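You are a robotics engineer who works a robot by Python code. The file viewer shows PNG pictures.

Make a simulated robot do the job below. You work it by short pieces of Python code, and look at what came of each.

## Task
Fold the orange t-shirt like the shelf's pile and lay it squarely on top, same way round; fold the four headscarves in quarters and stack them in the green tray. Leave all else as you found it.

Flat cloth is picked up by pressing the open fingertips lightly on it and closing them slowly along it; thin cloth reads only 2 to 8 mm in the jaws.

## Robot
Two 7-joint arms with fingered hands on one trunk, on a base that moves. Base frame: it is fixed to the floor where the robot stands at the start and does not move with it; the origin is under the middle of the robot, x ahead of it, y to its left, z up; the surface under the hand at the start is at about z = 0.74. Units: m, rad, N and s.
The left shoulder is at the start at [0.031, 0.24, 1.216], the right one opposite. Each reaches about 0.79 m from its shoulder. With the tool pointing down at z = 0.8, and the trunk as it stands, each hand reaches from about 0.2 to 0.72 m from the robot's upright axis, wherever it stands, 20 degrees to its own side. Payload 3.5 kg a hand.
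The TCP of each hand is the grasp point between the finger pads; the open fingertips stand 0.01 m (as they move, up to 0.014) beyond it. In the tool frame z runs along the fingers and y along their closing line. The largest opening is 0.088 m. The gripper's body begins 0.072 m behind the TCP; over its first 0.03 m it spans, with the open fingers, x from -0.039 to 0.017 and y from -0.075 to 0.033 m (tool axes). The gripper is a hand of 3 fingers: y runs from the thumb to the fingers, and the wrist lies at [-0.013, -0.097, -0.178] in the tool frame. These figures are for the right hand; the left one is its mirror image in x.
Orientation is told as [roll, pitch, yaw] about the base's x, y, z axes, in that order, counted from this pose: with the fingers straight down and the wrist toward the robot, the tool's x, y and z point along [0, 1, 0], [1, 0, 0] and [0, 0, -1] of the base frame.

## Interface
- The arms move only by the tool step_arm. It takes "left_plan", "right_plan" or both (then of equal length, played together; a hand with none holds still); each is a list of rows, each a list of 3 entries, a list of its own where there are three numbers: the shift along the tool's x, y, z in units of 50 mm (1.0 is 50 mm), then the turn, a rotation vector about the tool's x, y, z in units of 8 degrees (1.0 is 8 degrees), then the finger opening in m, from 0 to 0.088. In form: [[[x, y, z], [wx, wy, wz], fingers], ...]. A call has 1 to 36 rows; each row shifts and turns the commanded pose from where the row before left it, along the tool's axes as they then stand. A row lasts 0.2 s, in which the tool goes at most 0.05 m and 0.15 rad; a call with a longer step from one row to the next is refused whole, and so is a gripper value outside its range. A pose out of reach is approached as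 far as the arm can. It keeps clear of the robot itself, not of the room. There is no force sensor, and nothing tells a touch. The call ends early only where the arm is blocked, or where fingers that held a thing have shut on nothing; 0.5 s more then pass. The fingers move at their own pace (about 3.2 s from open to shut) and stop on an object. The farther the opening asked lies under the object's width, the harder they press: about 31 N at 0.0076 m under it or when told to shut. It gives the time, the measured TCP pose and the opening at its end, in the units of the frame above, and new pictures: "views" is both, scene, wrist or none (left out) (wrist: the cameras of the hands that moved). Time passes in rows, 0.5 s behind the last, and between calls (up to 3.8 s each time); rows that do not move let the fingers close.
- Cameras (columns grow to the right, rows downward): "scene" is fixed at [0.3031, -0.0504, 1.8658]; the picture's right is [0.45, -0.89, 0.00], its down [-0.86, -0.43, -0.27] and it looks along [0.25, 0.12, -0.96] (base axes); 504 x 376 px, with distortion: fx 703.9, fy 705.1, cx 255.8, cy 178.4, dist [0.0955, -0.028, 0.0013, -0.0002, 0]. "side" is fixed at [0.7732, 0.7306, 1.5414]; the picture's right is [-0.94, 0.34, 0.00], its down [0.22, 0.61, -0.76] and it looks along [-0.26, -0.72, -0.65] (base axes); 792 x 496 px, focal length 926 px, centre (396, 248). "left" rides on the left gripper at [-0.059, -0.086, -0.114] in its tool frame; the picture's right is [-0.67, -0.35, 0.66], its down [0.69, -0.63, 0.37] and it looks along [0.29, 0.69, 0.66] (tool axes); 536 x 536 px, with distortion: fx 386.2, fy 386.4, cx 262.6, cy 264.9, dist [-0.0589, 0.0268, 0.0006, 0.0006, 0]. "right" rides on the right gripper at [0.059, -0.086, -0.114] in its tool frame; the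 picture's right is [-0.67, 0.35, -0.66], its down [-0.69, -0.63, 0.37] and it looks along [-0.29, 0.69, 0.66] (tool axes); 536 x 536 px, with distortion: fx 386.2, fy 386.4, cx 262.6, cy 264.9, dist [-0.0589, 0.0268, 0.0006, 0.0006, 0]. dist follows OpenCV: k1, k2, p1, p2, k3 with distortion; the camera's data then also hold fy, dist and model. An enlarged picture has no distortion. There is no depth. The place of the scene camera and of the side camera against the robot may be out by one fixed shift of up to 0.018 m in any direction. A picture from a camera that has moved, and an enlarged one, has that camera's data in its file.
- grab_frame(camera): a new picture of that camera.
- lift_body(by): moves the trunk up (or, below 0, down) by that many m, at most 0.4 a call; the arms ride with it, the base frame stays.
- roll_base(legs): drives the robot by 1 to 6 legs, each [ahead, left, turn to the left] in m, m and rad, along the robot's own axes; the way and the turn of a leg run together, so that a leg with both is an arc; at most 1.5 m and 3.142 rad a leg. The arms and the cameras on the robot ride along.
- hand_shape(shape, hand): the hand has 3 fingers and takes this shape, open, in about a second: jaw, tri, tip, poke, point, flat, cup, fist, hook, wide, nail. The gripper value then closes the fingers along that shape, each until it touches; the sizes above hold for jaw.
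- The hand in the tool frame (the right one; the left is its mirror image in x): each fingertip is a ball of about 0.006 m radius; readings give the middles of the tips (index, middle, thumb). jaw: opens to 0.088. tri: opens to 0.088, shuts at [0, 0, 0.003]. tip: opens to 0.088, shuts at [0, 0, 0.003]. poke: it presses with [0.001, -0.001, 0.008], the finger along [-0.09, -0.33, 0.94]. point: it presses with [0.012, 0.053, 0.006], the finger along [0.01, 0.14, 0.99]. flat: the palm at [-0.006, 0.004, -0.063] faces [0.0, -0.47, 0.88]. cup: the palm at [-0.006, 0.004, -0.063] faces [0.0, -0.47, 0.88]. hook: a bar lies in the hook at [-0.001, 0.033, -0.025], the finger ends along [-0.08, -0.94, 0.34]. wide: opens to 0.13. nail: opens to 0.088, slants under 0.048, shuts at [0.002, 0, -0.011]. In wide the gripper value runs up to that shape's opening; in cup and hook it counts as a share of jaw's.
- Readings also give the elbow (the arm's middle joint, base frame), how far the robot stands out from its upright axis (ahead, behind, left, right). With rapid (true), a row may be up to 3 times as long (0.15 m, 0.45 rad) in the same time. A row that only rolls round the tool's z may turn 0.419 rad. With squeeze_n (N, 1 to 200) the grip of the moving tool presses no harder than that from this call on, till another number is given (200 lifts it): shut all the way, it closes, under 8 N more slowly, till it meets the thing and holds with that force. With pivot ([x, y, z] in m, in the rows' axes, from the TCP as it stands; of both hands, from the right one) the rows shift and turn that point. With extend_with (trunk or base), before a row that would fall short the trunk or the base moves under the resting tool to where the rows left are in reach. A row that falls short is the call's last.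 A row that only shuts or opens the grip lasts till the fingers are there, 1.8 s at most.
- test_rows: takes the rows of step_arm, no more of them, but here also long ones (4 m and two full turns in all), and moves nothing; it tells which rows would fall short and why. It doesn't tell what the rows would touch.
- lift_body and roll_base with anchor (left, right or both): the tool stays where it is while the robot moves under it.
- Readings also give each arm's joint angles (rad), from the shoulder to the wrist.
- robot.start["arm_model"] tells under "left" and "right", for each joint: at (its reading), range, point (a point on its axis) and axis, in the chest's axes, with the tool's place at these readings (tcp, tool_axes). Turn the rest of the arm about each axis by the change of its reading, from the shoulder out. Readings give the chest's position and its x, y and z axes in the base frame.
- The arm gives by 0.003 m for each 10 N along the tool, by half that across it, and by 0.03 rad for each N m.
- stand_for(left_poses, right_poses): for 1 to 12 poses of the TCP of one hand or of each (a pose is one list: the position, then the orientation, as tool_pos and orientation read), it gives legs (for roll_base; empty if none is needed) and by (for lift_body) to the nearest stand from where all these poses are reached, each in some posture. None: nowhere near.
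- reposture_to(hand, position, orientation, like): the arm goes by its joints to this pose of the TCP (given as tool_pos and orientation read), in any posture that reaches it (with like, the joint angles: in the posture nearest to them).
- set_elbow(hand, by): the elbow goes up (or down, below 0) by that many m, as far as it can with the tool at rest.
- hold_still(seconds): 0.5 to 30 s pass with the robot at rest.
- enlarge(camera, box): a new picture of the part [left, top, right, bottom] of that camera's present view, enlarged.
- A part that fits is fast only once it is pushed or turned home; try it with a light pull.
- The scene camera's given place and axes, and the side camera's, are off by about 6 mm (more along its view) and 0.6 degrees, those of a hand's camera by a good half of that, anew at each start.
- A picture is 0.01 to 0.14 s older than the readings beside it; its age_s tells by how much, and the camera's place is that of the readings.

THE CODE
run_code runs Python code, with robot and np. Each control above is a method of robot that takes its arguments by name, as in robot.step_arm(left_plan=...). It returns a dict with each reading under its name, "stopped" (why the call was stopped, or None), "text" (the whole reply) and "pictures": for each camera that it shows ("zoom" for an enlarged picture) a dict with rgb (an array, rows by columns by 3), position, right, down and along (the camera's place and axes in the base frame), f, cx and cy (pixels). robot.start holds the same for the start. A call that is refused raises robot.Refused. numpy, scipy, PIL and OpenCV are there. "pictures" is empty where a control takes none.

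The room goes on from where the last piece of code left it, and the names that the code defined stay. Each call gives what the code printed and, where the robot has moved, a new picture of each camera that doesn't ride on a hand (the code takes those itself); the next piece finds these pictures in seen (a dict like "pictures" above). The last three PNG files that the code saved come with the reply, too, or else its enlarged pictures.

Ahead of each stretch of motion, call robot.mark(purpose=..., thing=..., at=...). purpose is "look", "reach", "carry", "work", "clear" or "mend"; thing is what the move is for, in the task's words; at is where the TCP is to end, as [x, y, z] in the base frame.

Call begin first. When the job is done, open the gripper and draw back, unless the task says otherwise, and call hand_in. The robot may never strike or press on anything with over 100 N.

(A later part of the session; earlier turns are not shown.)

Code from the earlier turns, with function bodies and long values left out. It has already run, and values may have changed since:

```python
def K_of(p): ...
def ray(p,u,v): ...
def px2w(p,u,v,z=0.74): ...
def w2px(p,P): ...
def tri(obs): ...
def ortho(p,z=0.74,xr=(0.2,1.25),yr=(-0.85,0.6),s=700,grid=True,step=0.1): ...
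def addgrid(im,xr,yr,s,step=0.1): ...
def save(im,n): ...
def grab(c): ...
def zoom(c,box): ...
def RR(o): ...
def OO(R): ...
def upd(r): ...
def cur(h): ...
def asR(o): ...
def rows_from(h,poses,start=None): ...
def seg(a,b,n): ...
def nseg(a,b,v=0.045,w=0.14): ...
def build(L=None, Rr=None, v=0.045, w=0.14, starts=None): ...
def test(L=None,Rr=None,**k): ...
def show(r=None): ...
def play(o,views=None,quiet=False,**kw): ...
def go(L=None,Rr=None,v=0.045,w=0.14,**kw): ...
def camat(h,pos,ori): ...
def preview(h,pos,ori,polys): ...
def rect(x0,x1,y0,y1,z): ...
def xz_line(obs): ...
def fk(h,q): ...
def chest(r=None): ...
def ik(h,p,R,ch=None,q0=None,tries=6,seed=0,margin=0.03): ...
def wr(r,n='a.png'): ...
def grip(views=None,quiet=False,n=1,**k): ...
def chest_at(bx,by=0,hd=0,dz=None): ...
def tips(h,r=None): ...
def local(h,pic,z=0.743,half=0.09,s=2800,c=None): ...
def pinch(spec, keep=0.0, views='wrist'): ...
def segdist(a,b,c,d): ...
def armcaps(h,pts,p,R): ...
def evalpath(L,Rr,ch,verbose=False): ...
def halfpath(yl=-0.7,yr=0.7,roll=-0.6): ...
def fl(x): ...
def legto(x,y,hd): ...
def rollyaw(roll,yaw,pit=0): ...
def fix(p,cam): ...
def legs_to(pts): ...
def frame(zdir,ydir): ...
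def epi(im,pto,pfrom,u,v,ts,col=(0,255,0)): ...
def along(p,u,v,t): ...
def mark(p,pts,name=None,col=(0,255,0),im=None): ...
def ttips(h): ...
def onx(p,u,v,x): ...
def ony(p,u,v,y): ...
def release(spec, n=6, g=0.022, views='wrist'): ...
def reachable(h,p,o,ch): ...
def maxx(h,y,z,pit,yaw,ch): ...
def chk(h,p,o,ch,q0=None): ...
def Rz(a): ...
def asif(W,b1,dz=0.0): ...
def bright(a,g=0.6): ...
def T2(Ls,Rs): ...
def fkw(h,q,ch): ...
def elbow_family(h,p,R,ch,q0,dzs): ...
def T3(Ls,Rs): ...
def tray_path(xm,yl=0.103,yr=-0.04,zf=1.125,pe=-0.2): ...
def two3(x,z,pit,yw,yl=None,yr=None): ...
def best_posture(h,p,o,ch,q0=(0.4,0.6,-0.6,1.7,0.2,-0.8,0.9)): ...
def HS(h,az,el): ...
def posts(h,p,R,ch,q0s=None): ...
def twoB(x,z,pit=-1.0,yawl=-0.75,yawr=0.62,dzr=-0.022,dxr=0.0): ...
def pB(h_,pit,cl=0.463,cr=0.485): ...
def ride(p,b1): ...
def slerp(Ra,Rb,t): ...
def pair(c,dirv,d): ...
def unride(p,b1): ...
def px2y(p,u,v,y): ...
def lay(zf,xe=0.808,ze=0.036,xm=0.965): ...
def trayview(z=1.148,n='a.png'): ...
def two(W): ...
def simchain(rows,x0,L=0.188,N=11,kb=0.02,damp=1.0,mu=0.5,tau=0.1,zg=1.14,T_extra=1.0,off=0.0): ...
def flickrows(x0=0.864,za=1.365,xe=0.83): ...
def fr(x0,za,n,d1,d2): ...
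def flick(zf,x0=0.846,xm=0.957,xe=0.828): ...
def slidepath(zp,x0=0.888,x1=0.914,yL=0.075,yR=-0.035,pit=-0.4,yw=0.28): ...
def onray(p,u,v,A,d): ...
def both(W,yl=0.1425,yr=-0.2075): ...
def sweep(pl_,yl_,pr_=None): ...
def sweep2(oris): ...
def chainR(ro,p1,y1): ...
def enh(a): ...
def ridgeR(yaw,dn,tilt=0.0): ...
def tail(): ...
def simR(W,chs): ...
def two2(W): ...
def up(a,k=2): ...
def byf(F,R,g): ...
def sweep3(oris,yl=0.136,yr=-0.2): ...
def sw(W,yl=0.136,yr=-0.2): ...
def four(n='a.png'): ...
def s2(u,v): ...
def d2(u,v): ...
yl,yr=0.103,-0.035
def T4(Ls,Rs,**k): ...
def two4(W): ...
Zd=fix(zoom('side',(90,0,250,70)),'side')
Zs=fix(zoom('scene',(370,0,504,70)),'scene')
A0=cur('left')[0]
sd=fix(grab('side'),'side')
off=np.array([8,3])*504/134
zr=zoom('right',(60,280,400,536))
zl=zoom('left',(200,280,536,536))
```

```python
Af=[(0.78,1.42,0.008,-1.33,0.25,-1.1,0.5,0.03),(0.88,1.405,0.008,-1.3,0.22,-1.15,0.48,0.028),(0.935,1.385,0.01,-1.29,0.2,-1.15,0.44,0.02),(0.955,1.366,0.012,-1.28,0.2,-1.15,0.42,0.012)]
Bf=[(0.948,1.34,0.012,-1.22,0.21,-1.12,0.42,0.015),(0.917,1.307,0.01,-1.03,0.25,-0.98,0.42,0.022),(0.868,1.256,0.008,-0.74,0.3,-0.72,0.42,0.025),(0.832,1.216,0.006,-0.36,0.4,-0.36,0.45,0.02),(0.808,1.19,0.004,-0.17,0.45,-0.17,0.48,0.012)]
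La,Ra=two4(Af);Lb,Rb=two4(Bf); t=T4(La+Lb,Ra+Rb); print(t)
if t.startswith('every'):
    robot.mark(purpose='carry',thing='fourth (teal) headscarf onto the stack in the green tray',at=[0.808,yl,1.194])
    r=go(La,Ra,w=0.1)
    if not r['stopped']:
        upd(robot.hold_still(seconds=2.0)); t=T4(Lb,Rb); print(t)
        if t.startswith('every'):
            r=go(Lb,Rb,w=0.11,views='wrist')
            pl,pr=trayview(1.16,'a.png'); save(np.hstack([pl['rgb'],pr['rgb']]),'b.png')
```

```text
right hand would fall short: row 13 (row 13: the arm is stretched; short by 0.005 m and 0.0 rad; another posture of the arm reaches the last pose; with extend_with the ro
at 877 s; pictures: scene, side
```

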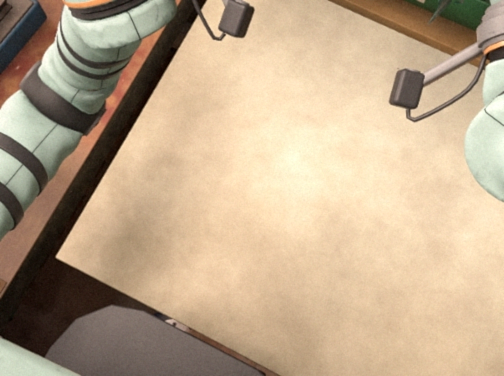

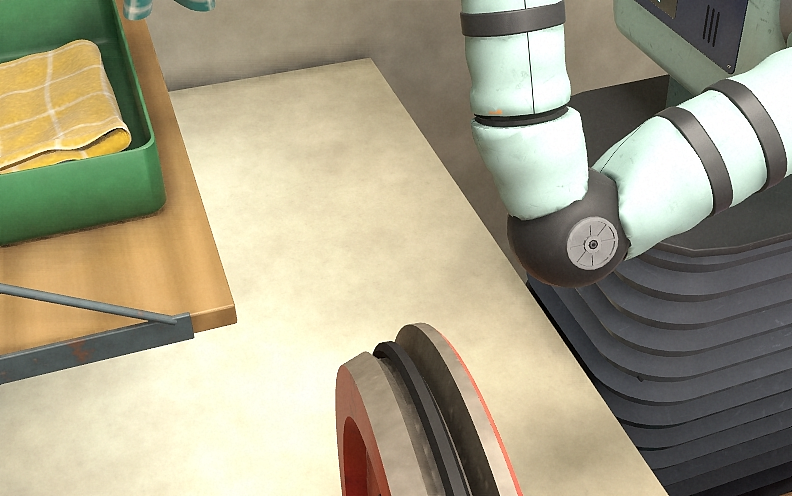

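```python
Af=[(0.78,1.42,0.008,-1.33,0.25,-1.1,0.5,0.03),(0.88,1.405,0.008,-1.3,0.22,-1.15,0.48,0.028),(0.935,1.385,0.01,-1.29,0.2,-1.17,0.43,0.02),(0.953,1.365,0.012,-1.28,0.2,-1.18,0.39,0.012)]
Bf=[(0.947,1.34,0.012,-1.22,0.21,-1.14,0.39,0.015),(0.917,1.307,0.01,-1.03,0.25,-0.98,0.41,0.022),(0.868,1.256,0.008,-0.74,0.3,-0.72,0.42,0.025),(0.832,1.216,0.006,-0.36,0.4,-0.36,0.45,0.02),(0.808,1.19,0.004,-0.17,0.45,-0.17,0.48,0.012)]
La,Ra=two4(Af);Lb,Rb=two4(Bf); La[-1]=((0.958,)+La[-1][0][1:],)+La[-1][1:]; Lb[0]=((0.952,)+Lb[0][0][1:],)+Lb[0][1:]
t=T4(La+Lb,Ra+Rb); print(t)
if t.startswith('every'):
    robot.mark(purpose='carry',thing='fourth (teal) headscarf onto the stack in the green tray',at=[0.808,yl,1.194])
    r=go(La,Ra,w=0.1)
    if not r['stopped']:
        upd(robot.hold_still(seconds=2.0)); t=T4(Lb,Rb); print(t)
        if t.startswith('every'):
            r=go(Lb,Rb,w=0.11,views='wrist')
            pl,pr=trayview(1.16,'a.png'); save(np.hstack([pl['rgb'],pr['rgb']]),'b.png')
```

```text
every row is in reach
t 879.7 stopped None base [0.1456, 0.0353, -0.006] chest [0.1407, 0.0356, 1.215] travel [-0.291, 0.164]
  left [0.959, 0.0948, 1.3786] [0.014, -1.284, -0.216] w 0.0 elb [0.492, 0.207, 1.26] q [1.695, 0.127, 0.265, 0.389, -0.63, -0.028, 0.674]
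  right [0.9549, -0.0403, 1.3647] [-0.009, -1.18, 0.398] w 0.0 elb [0.495, -0.18, 1.272] q [1.695, 0.337, -0.426, 0.379, 1.861, -0.169, -0.967]
every row is in reach
t 886.0 stopped None base [0.1456, 0.0353, -0.006] chest [0.14, 0.0359, 1.2152] travel [-0.291, 0.164]
  left [0.8036, 0.104, 1.1947] [-0.004, -0.171, -0.449] w 0.0 elb [0.495, 0.309, 1.198] q [1.417, 0.454, -0.417, 1.178, 1.319, -1.698, 0.735]
  right [0.8042, -0.0334, 1.1914] [0.009, -0.175, 0.476] w 0.0 elb [0.493, -0.24, 1.198] q [1.417, 0.456, -0.426, 1.161, 1.34, -1.663, 0.686]
at 886 s; pictures: scene, side, a.png, b.png
```

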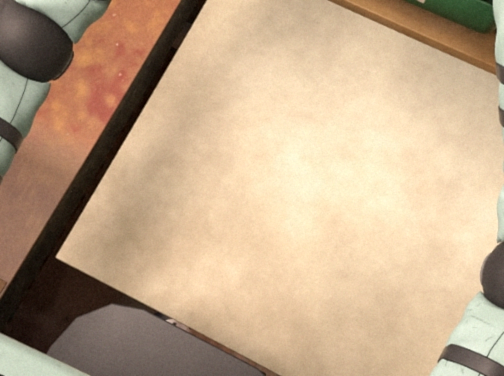

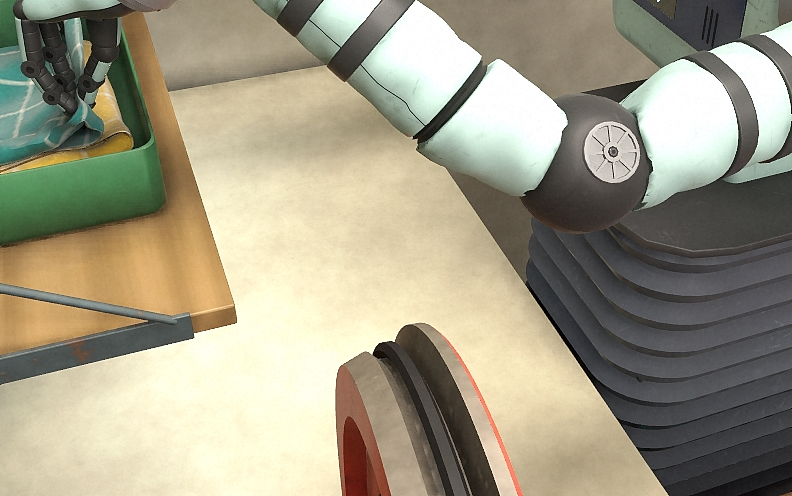

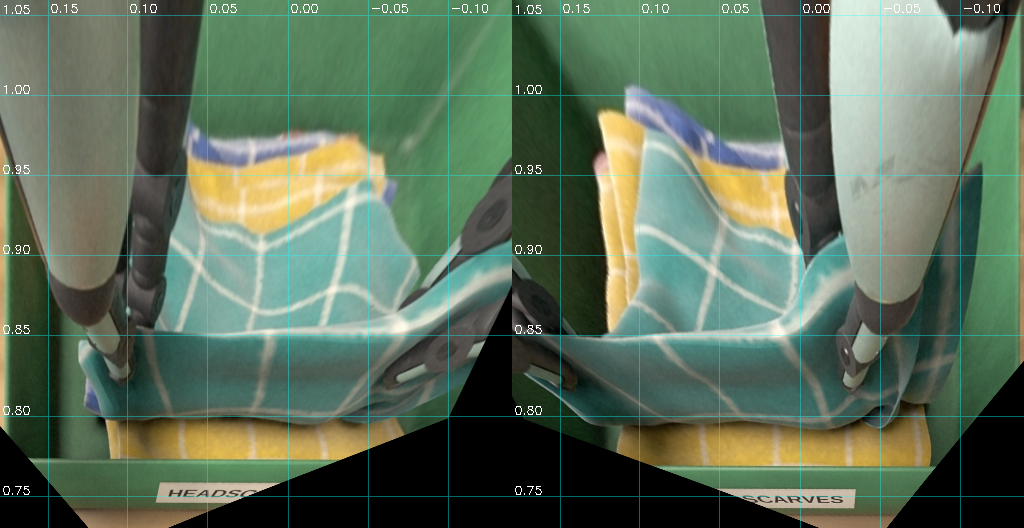

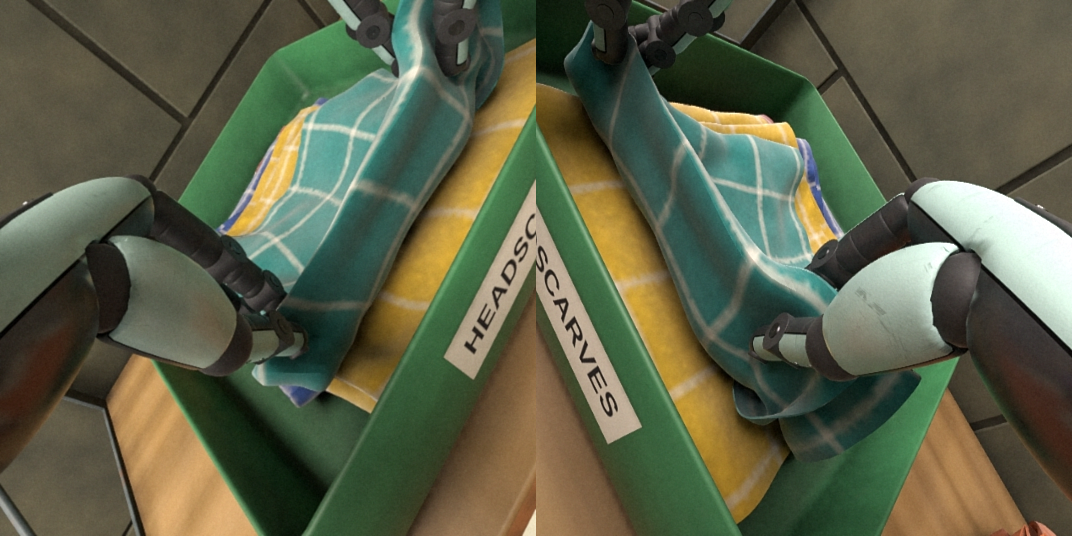

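```python
zl=zoom('left',(200,50,440,290)); zr=zoom('right',(110,70,340,300)); Zd=fix(zoom('side',(0,0,200,200)),'side')
save(up(zl['rgb'],1.7),'a.png'); save(up(zr['rgb'],1.7),'b.png'); save(up(Zd['rgb'],1.5),'c.png')
```

```text
at 886 s; pictures: a.png, b.png, c.png
```

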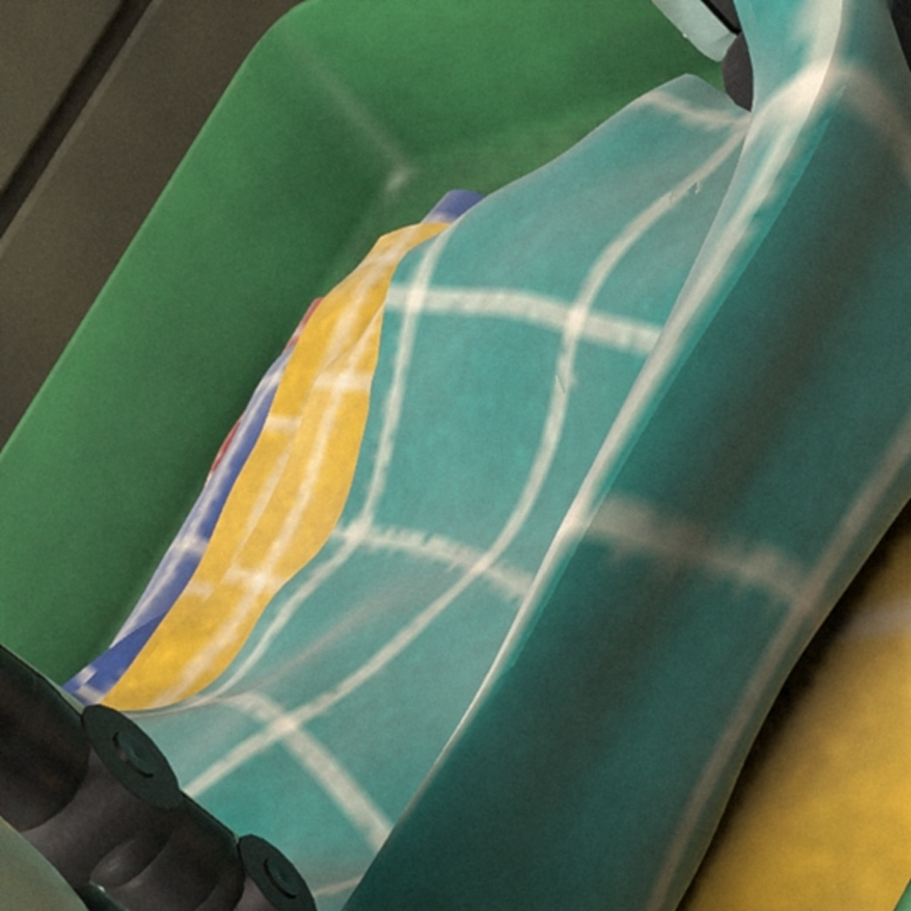

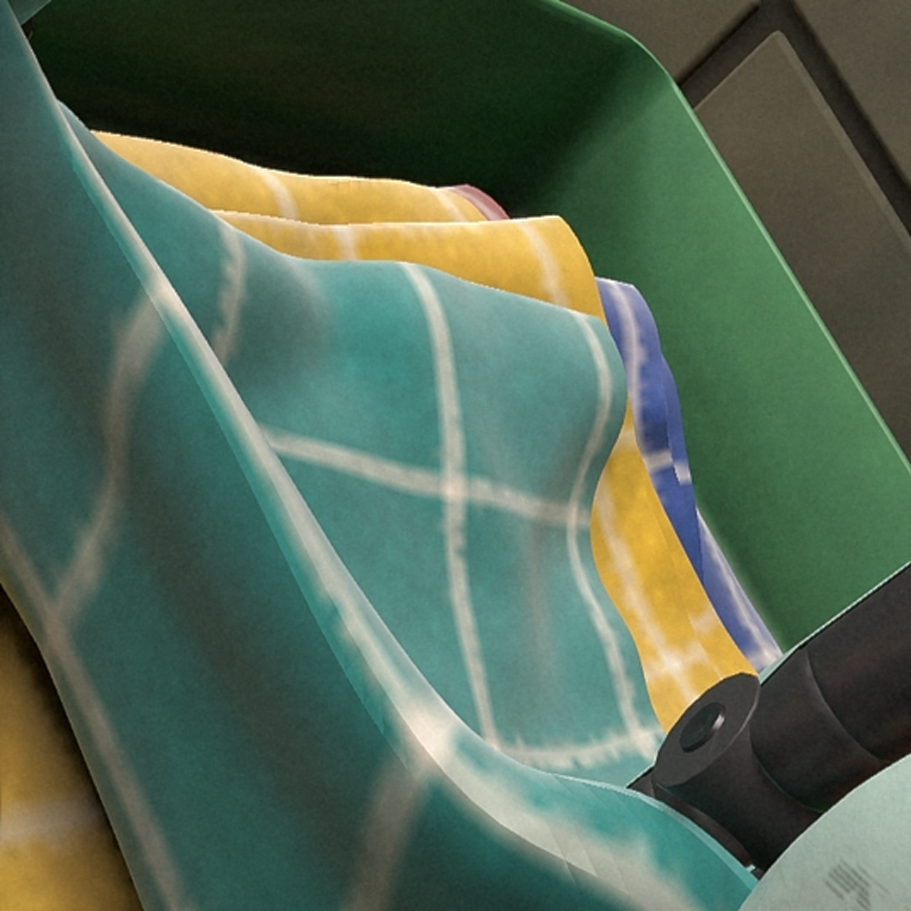

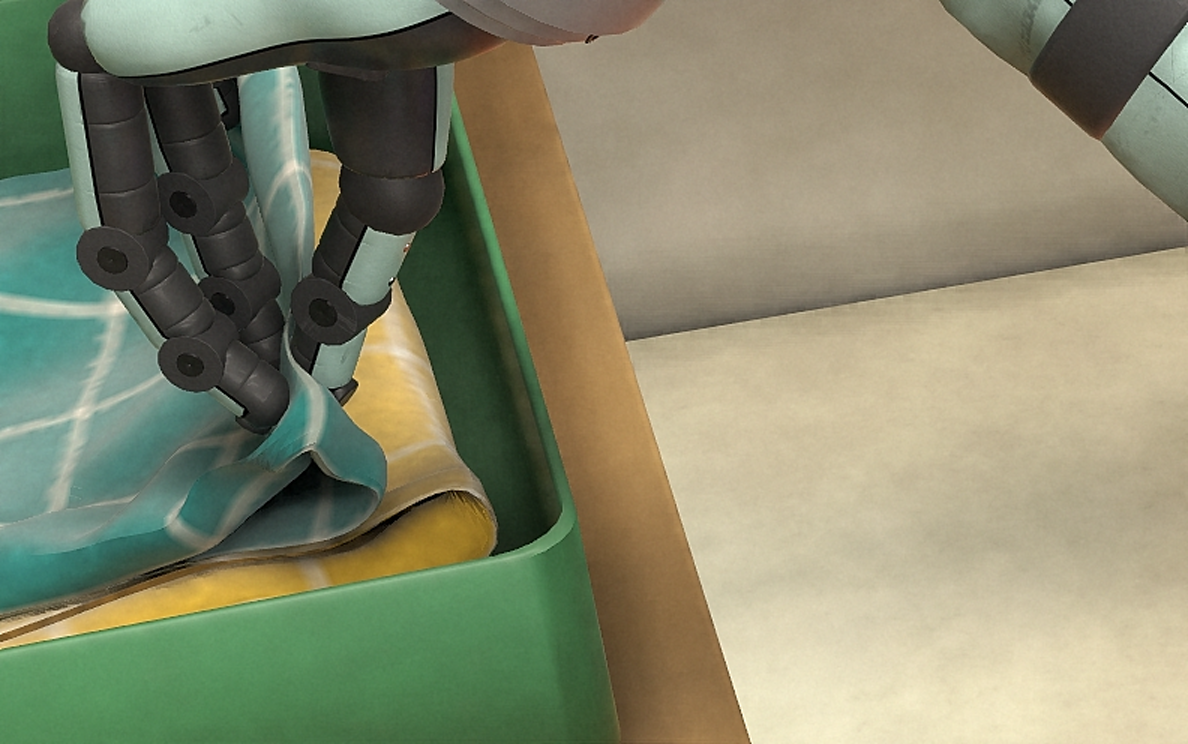

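```python
k=1.7
for n,a,b in (('hem c',(240,697),(578,520)),('hem a',(358,535),(635,742)),('row2 c',(285,728),(452,488)),('row2 a',(480,568),(490,755)),('yellow hem',(260,580),(668,665))):
    P,r=tri([(zl,a[0]/k,a[1]/k),(zr,b[0]/k,b[1]/k)]);print(n,P.round(3),r.round(4))
for n,a in (('hem b',(415,298)),('row2 b',(575,318)),('edge row2?',(735,120)),('sil',(690,78)),('sil2',(440,232)),('yellow corner',(385,235)),('blue',(450,192))):
    print(n,[px2w(zl,a[0]/k,a[1]/k,z=z).round(3).tolist() for z in (1.15,1.17,1.185)])
for n,a in (('left tube hem',(590,320)),('left tube row2',(415,268)),('row3',(228,222)),('yellow top tube',(555,218)),('blue',(625,283))):
    print(n,[px2w(zr,a[0]/k,a[1]/k,z=z).round(3).tolist() for z in (1.15,1.17,1.185)])
```

```text
hem c [0.931 0.05  1.152] [0.0032 0.0032]
hem a [0.932 0.007 1.142] [0.0008 0.0008]
row2 c [0.896 0.056 1.157] [0.0004 0.0004]
row2 a [0.888 0.013 1.143] [0.001 0.001]
yellow hem [0.958 0.021 1.143] [0.0006 0.0006]
hem b [[0.951, -0.049, 1.15], [0.913, -0.028, 1.17], [0.885, -0.013, 1.185]]
row2 b [[0.893, -0.037, 1.15], [0.864, -0.018, 1.17], [0.842, -0.004, 1.185]]
edge row2? [[0.881, -0.079, 1.15], [0.853, -0.054, 1.17], [0.832, -0.036, 1.185]]
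sil [[0.901, -0.094, 1.15], [0.87, -0.067, 1.17], [0.847, -0.047, 1.185]]
sil2 [[0.957, -0.067, 1.15], [0.919, -0.044, 1.17], [0.89, -0.027, 1.185]]
yellow corner [[0.981, -0.07, 1.15], [0.939, -0.047, 1.17], [0.907, -0.029, 1.185]]
blue [[0.963, -0.079, 1.15], [0.924, -0.054, 1.17], [0.894, -0.036, 1.185]]
left tube hem [[0.996, 0.105, 1.15], [0.951, 0.086, 1.17], [0.918, 0.071, 1.185]]
left tube row2 [[0.936, 0.112, 1.15], [0.9, 0.092, 1.17], [0.873, 0.077, 1.185]]
row3 [[0.886, 0.116, 1.15], [0.857, 0.095, 1.17], [0.836, 0.079, 1.185]]
yellow top tube [[1.009, 0.136, 1.15], [0.962, 0.112, 1.17], [0.927, 0.094, 1.185]]
blue [[1.026, 0.119, 1.15], [0.977, 0.098, 1.17], [0.94, 0.082, 1.185]]
at 886 s; pictures: none, as the robot has not moved
```

```python
spec={'left':((0,0.001,0.008),[((-0.004,0.008,0.045),None,0.022,3),((-0.03,0.036,0.085),(0,-0.17,-0.45),0.022,3)]),
      'right':((0,-0.001,0.008),[((-0.004,-0.008,0.05),None,0.022,4-1),((-0.03,-0.05,0.09),(0,-0.17,0.48),0.022,3)])}
robot.mark(purpose='clear',thing='fourth (teal) headscarf on the stack',at=[0.774,0.14,1.28])
r=release(spec,n=6,g=0.022)
```

```text
t 889.6 stopped None base [0.1456, 0.0353, -0.006] chest [0.1396, 0.0358, 1.2152] travel [-0.291, 0.164]
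  left [0.7734, 0.1413, 1.2792] [0.0, -0.166, -0.448] w 0.0219 elb [0.493, 0.33, 1.243] q [1.529, 0.562, -0.354, 1.225, 1.532, -1.937, 0.84]
  right [0.7732, -0.0846, 1.2813] [-0.003, -0.164, 0.478] w 0.023 elb [0.489, -0.268, 1.247] q [1.532, 0.59, -0.358, 1.206, 1.574, -1.92, 0.778]
at 890 s; pictures: scene, side
```

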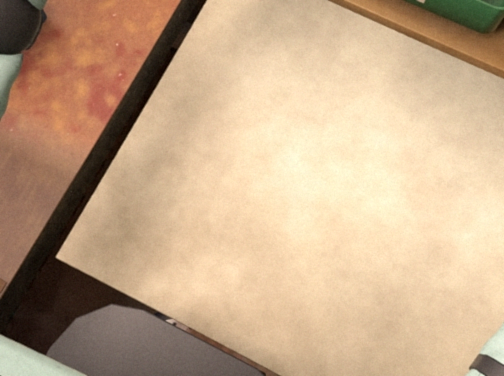

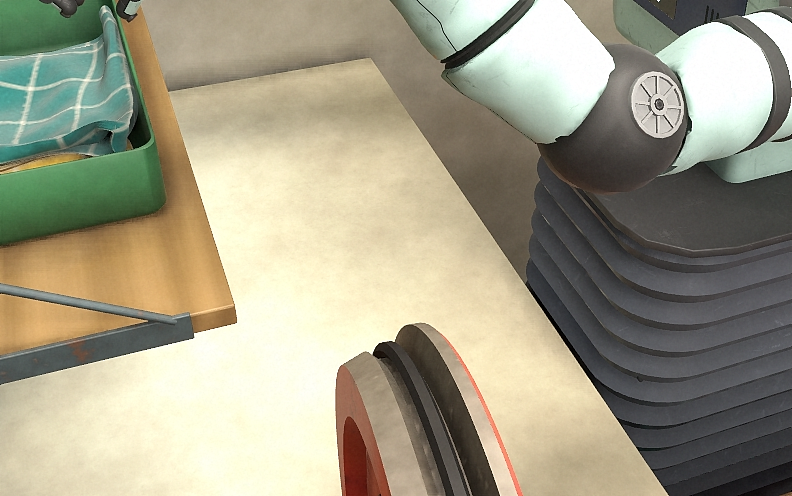

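```python
pl,pr=trayview(1.155,'a.png'); save(np.hstack([pl['rgb'],pr['rgb']]),'b.png'); Zd=fix(zoom('side',(0,0,220,220)),'side'); save(up(Zd['rgb'],1.4),'c.png')
```

```text
at 890 s; pictures: a.png, b.png, c.png
```

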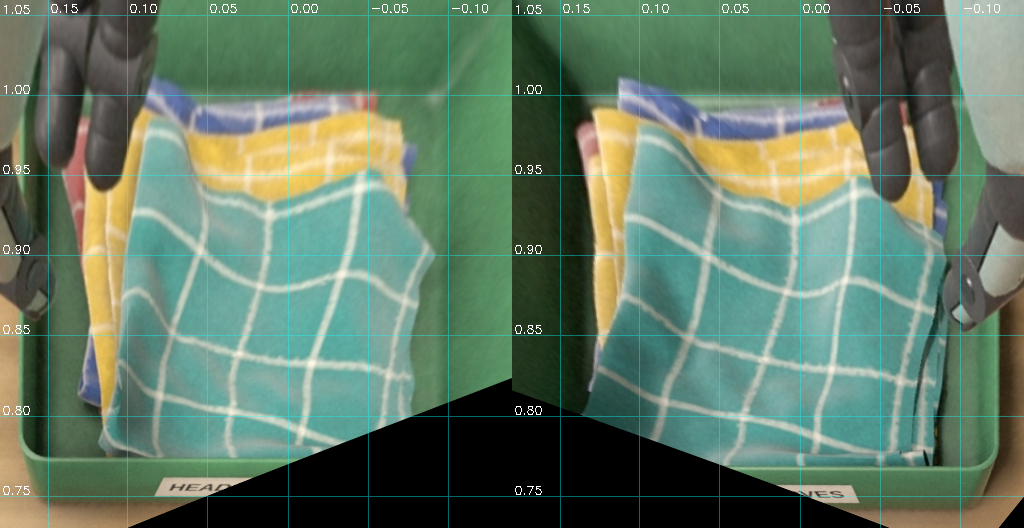

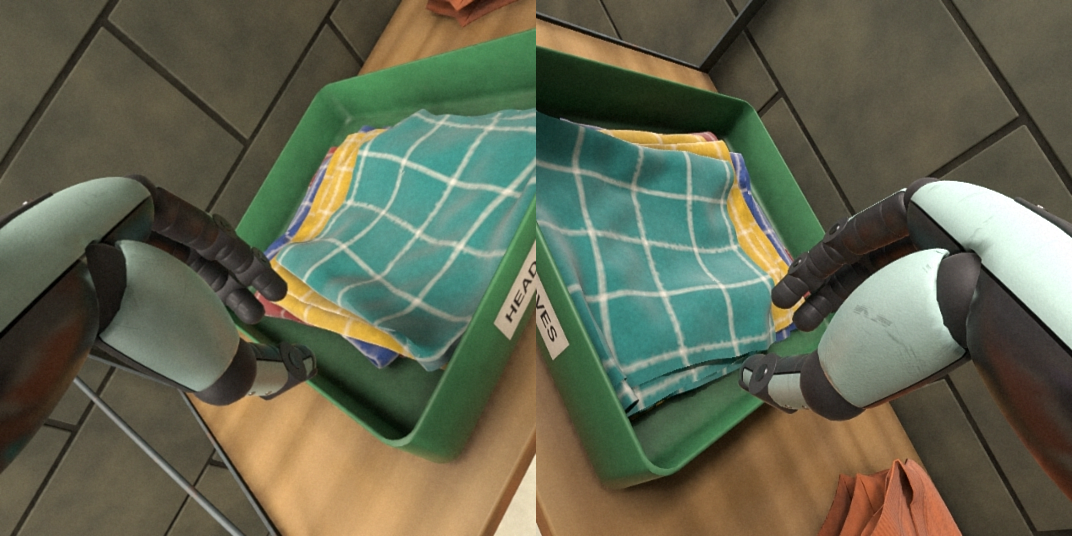

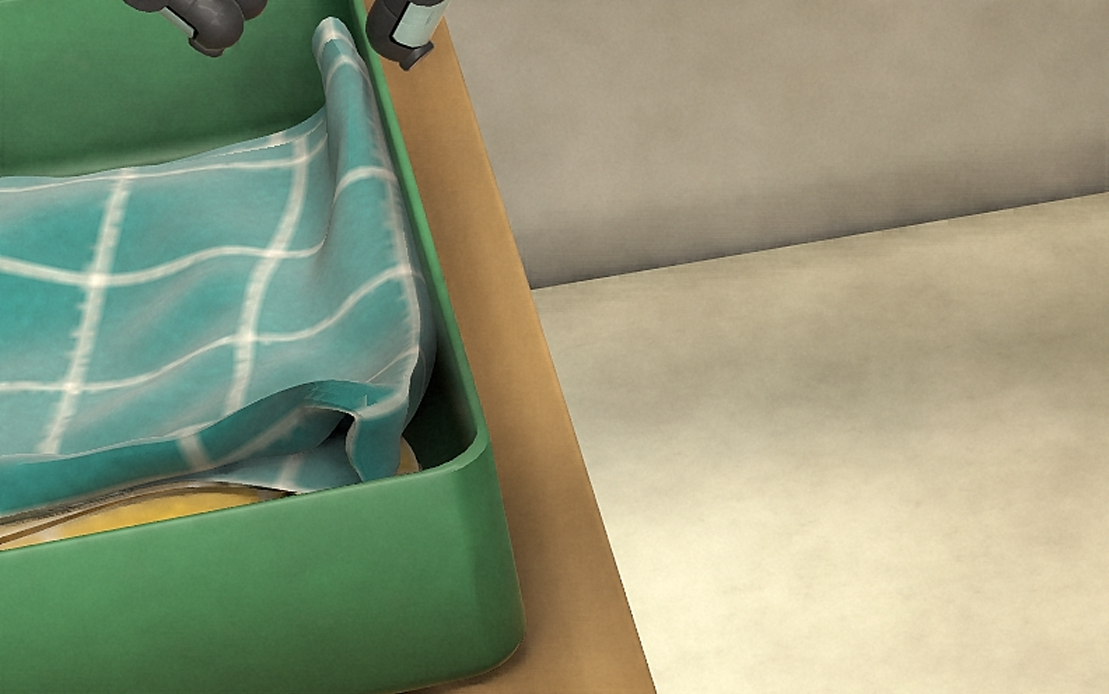

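```python
zr=zoom('right',(40,230,300,440)); zl=zoom('left',(300,80,500,260)); zl2=zoom('left',(240,200,480,420))
save(up(bright(zr['rgb'],0.75),1.7),'a.png'); save(up(bright(zl['rgb'],0.8),1.7),'b.png'); save(up(bright(zl2['rgb'],0.75),1.7),'c.png')
for n,uv in (('red far right',(331,150)),('tray far corner floor',(345,128))): print(n,px2w(pl,*uv,z=1.128).round(3))
print('blue far left',px2w(pr,740-536,153,z=1.15).round(3),'red',px2w(pr,712-536,133,z=1.135).round(3))
```

```text
red far right [ 1.04  -0.073  1.128]
tray far corner floor [ 1.037 -0.106  1.128]
blue far left [1.018 0.117 1.15 ] red [1.009 0.157 1.135]
at 890 s; pictures: a.png, b.png, c.png
```

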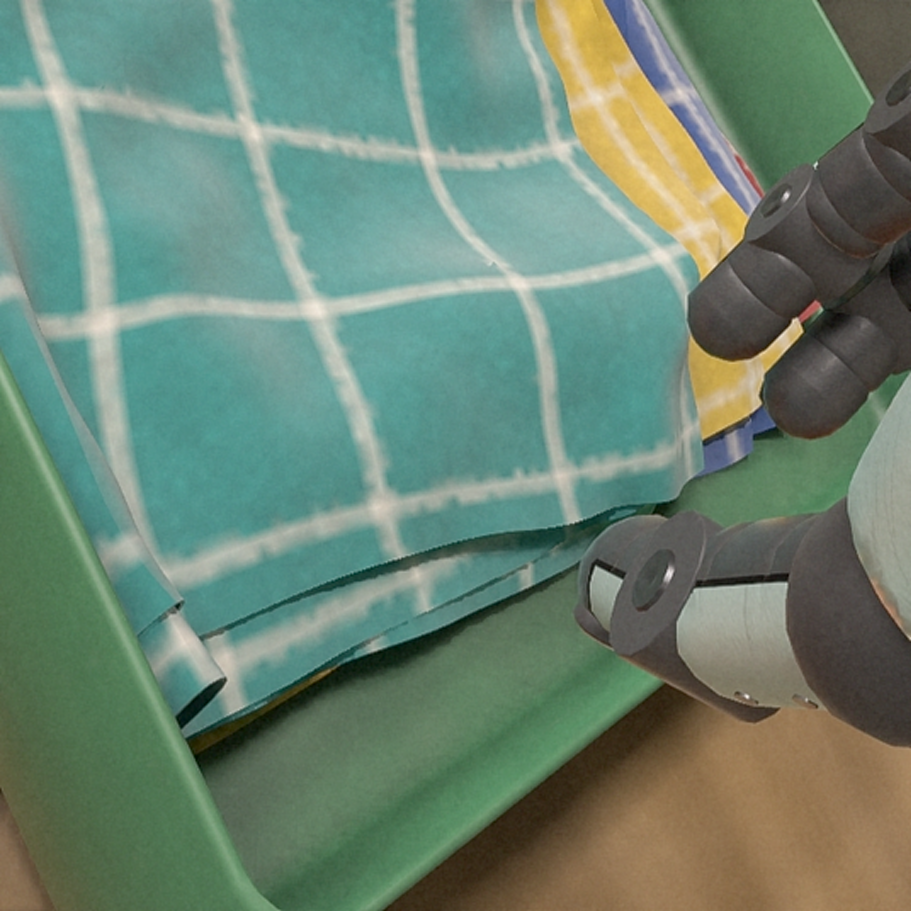

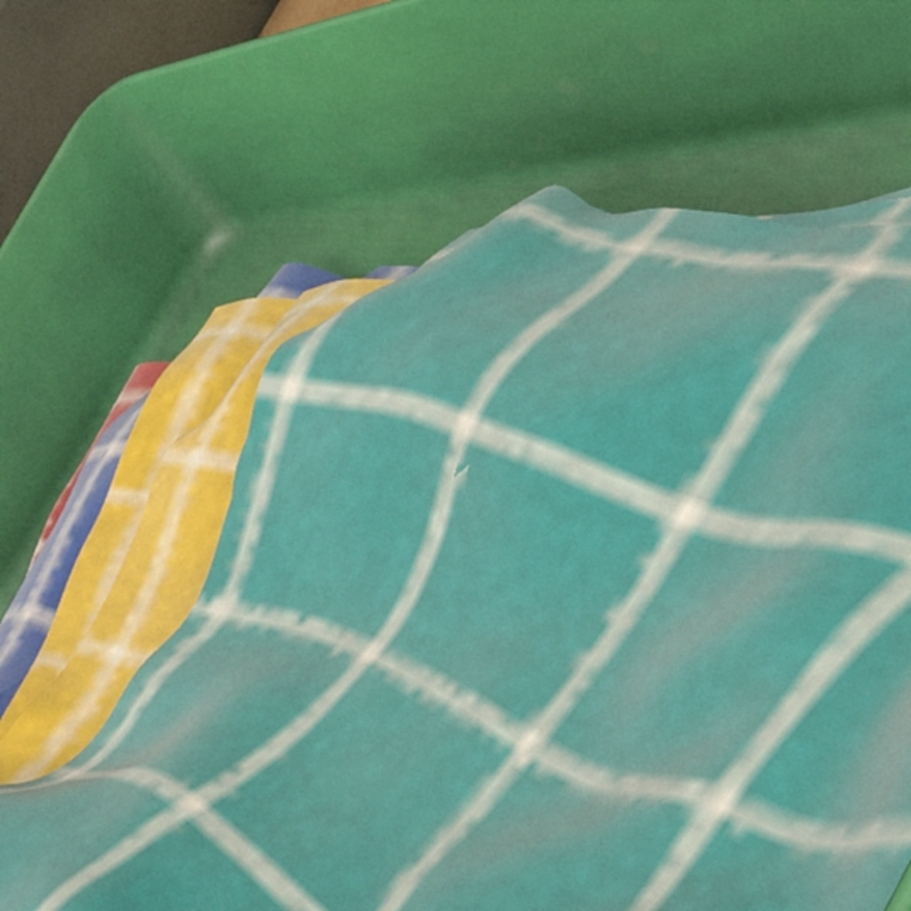

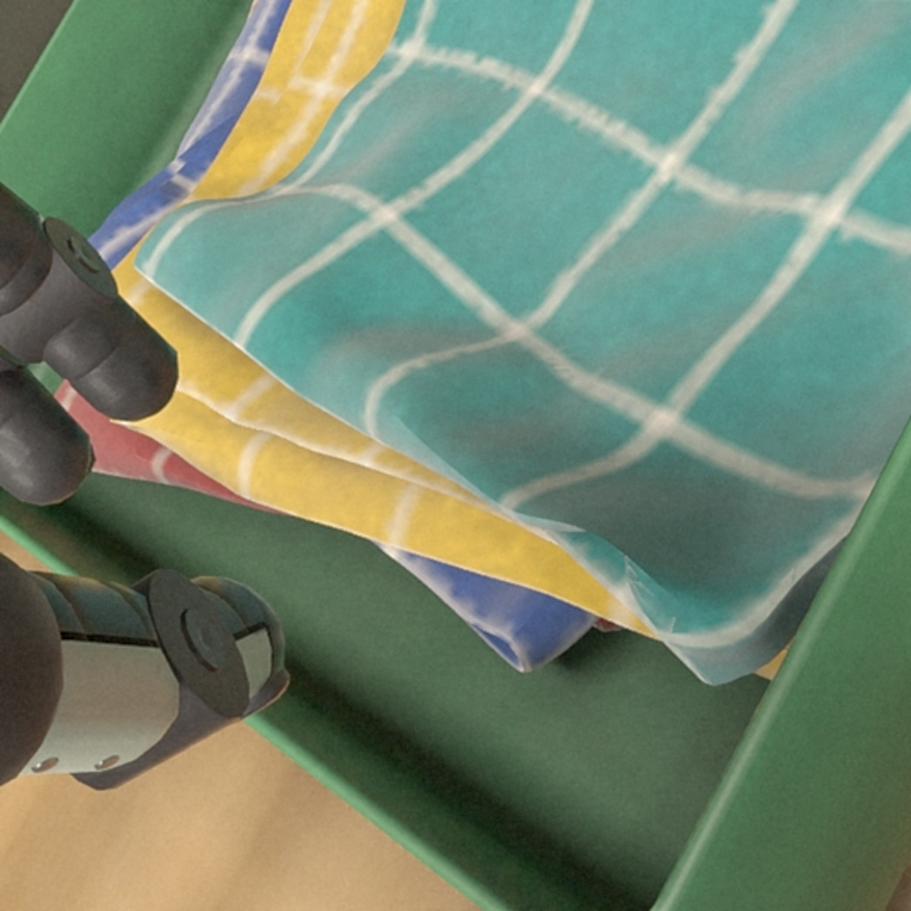

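```python
Zd=fix(zoom('side',(60,0,180,170)),'side'); Zs=fix(zoom('scene',(390,0,504,60)),'scene'); zr=zoom('right',(0,230,180,450))
save(up(Zd['rgb'],1.6),'a.png'); save(up(Zs['rgb'],1.6),'b.png'); save(up(bright(zr['rgb'],0.7),1.6),'c.png')
print(w2px(Zd,tips('left'))*1.6)
```

```text
[[350.8542  -3.2936]
 [306.22    37.538 ]
 [586.4575  55.5987]]
at 890 s; pictures: a.png, b.png, c.png
```

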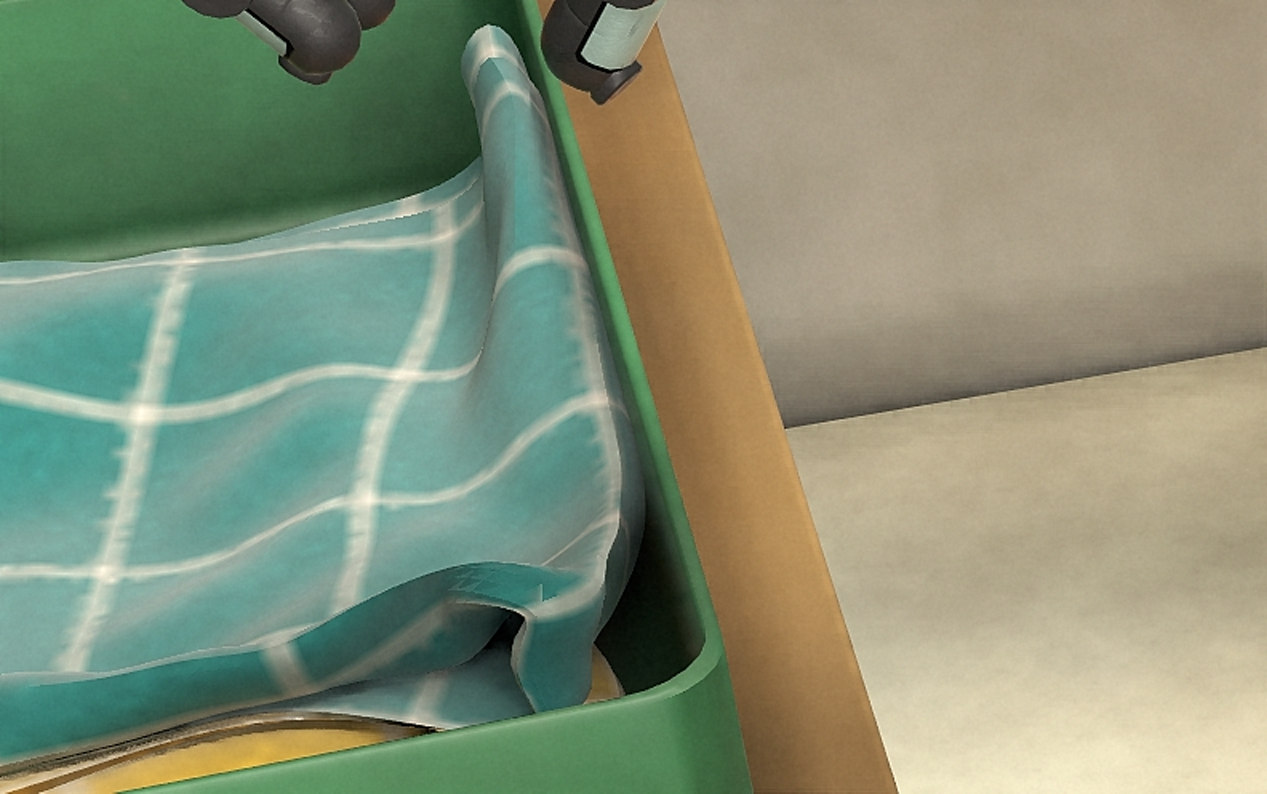

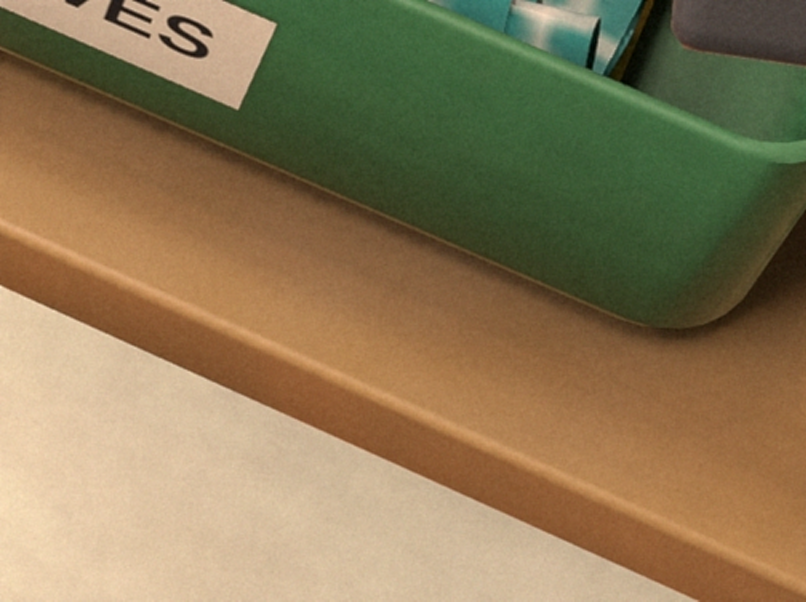

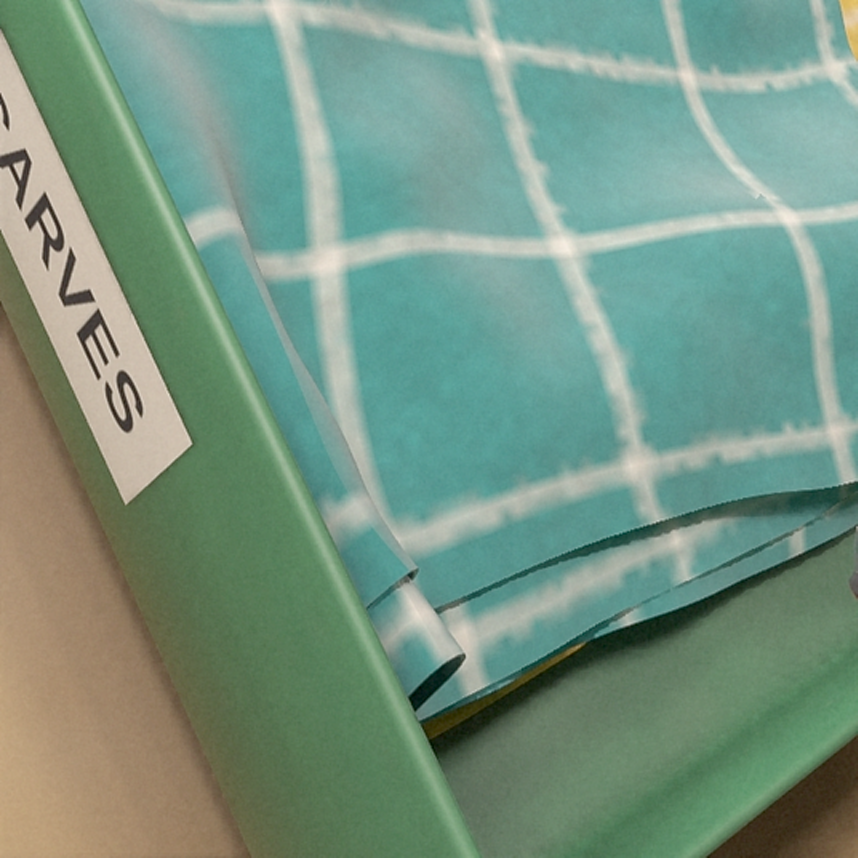

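```python
k=1.6
offd=(np.array([577,55])-w2px(Zd,tips('left'))[2]*k)/k; print(offd)
def d2(u,v): return np.array([u,v])/k-offd
for n,a,b in (('inner end',(490,27),(462,657)),('outer end',(492,58),(415,573)),('edge stripe top',(508,88),(368,497)),('b top',(540,255),(236,217)),('row4 b',(402,375),(330,260)),('row4 a',(367,497),(290,12)),('row3 b',(145,413),(568,248)),('row3 a',(107,572),(493,48)),('row3 edge',(183,262),(638,467))):
    P,r=tri([(Zd,*d2(*a)),(zr,b[0]/k,b[1]/k)]);print(n,P.round(3),r.round(4))
for n,a,y in (('crease a',(600,400),0.033),('crease c',(612,520),0.08),('crease left end',(530,612),0.118),('loop bottom',(560,708),0.118),('tube top',(480,565),0.11),('rim',(640,380),0.03),('rim',(690,520),0.1),('rim',(570,190),-0.05)):
    print(n,px2y(Zd,*d2(*a),y).round(3))
print('rim by right cam',px2w(zr,330/k,545/k,z=1.185).round(3),px2w(zr,190/k,235/k,z=1.185).round(3))
```

```text
[-5.9109 -0.3742]
inner end [ 0.765 -0.078  1.177] [0.0016 0.0016]
outer end [ 0.765 -0.065  1.177] [0.0007 0.0007]
edge stripe top [ 0.764 -0.052  1.176] [0.0009 0.0009]
b top [ 0.767 -0.004  1.167] [0.0025 0.0025]
row4 b [ 0.793 -0.008  1.145] [0.0002 0.0002]
row4 a [0.803 0.037 1.149] [0.001 0.001]
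row3 b [ 0.838 -0.017  1.142] [0.0012 0.0012]
row3 a [0.848 0.029 1.138] [0.0008 0.0008]
row3 edge [ 0.827 -0.063  1.147] [0.0006 0.0006]
crease a [0.761 0.033 1.157]
crease c [0.764 0.08  1.161]
crease left end [0.78  0.118 1.17 ]
loop bottom [0.779 0.118 1.151]
tube top [0.786 0.11  1.175]
rim [0.753 0.03  1.157]
rim [0.753 0.1   1.17 ]
rim [ 0.756 -0.05   1.155]
rim by right cam [ 0.753 -0.057  1.185] [ 0.754 -0.012  1.185]
at 890 s; pictures: none, as the robot has not moved
```

```python
Lw,Rw=slidepath(1.153,x0=0.881,x1=0.902,yL=0.07,yR=-0.045,yw=0.34)
Lw[3]=((0.899,)+Lw[3][0][1:],)+Lw[3][1:]; Lw[4]=((0.896,)+Lw[4][0][1:],)+Lw[4][1:]
Lw.append(((0.775,0.14,1.28),(0,-0.17,-0.45),0.022,0.035)); Rw.append(((0.775,-0.085,1.28),(0,-0.17,0.48),0.022,0.035))
print(T4(Lw,Rw)); print(evalpath(Lw,Rw,chest()))
for w in (Lw[2],Rw[2]):
    R=RR(w[1]); h='left' if w is Lw[2] else 'right'; print((np.array(w[0])+ttips(h)@R.T).round(4))
```

```text
every row is in reach
[(np.float64(0.0), np.float64(0.0), np.float64(0.034)), (np.float64(0.0), np.float64(0.0), np.float64(0.04)), (np.float64(0.0), np.float64(0.0), np.float64(0.04)), (np.float64(0.0), np.float64(0.0), np.float64(0.04)), (np.float64(0.0), np.float64(0.0), np.float64(0.04)), (np.float64(0.0), np.float64(0.0), np.float64(0.162))]
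[[0.8949 0.0599 1.1562]
 [0.9002 0.0729 1.157 ]
 [0.8662 0.0755 1.1438]]
[[ 0.895  -0.0343  1.1563]
 [ 0.9011 -0.0459  1.156 ]
 [ 0.8659 -0.0505  1.1445]]
at 890 s; pictures: scene, side
```

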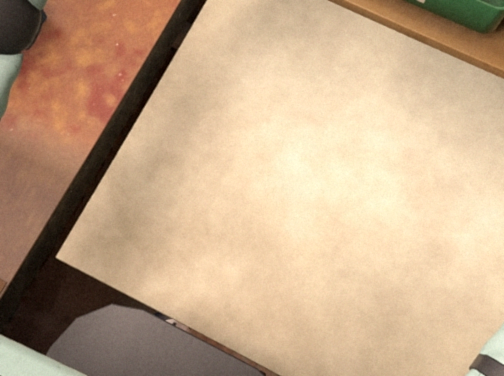

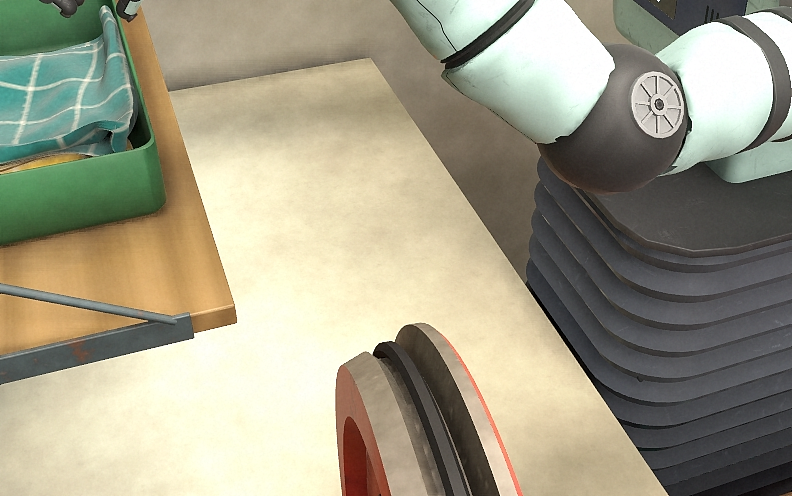

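```python
for W_ in (Lw,Rw):
    for i in (2,3): W_[i]=(W_[i][0][:2]+(1.152,),)+W_[i][1:]
robot.mark(purpose='work',thing='stack of headscarves: slide it 2 cm off the near wall of the green tray',at=[0.899,0.07,1.152])
r=go(Lw[:4],Rw[:4],w=0.12)
if not r['stopped']:
    robot.mark(purpose='clear',thing='stack of headscarves',at=[0.775,0.14,1.28])
    r=go(Lw[4:],Rw[4:],w=0.12)
pl,pr=trayview(1.155,'a.png'); save(np.hstack([pl['rgb'],pr['rgb']]),'b.png'); Zd=fix(zoom('side',(0,0,220,220)),'side'); save(up(Zd['rgb'],1.4),'c.png')
```

```text
t 892.4 stopped None base [0.1456, 0.0353, -0.006] chest [0.1401, 0.0357, 1.2152] travel [-0.291, 0.164]
  left [0.8995, 0.0708, 1.1514] [0.005, -0.393, -0.34] w 0.0219 elb [0.498, 0.2511, 1.206] q [1.501, 0.286, -0.511, 0.698, 0.941, -1.026, 0.485]
  right [0.9024, -0.0443, 1.1519] [-0.002, -0.394, 0.375] w 0.0228 elb [0.496, -0.207, 1.2] q [1.456, 0.354, -0.449, 0.731, 1.037, -1.04, 0.337]
t 894.7 stopped None base [0.1456, 0.0353, -0.006] chest [0.1401, 0.0358, 1.2152] travel [-0.291, 0.164]
  left [0.7745, 0.1407, 1.2789] [0.003, -0.178, -0.454] w 0.0219 elb [0.492, 0.335, 1.245] q [1.531, 0.585, -0.387, 1.236, 1.541, -1.897, 0.833]
  right [0.7744, -0.0853, 1.2786] [-0.003, -0.176, 0.482] w 0.0223 elb [0.489, -0.269, 1.241] q [1.515, 0.583, -0.339, 1.222, 1.557, -1.915, 0.77]
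at 895 s; pictures: scene, side, a.png, b.png, c.png
```

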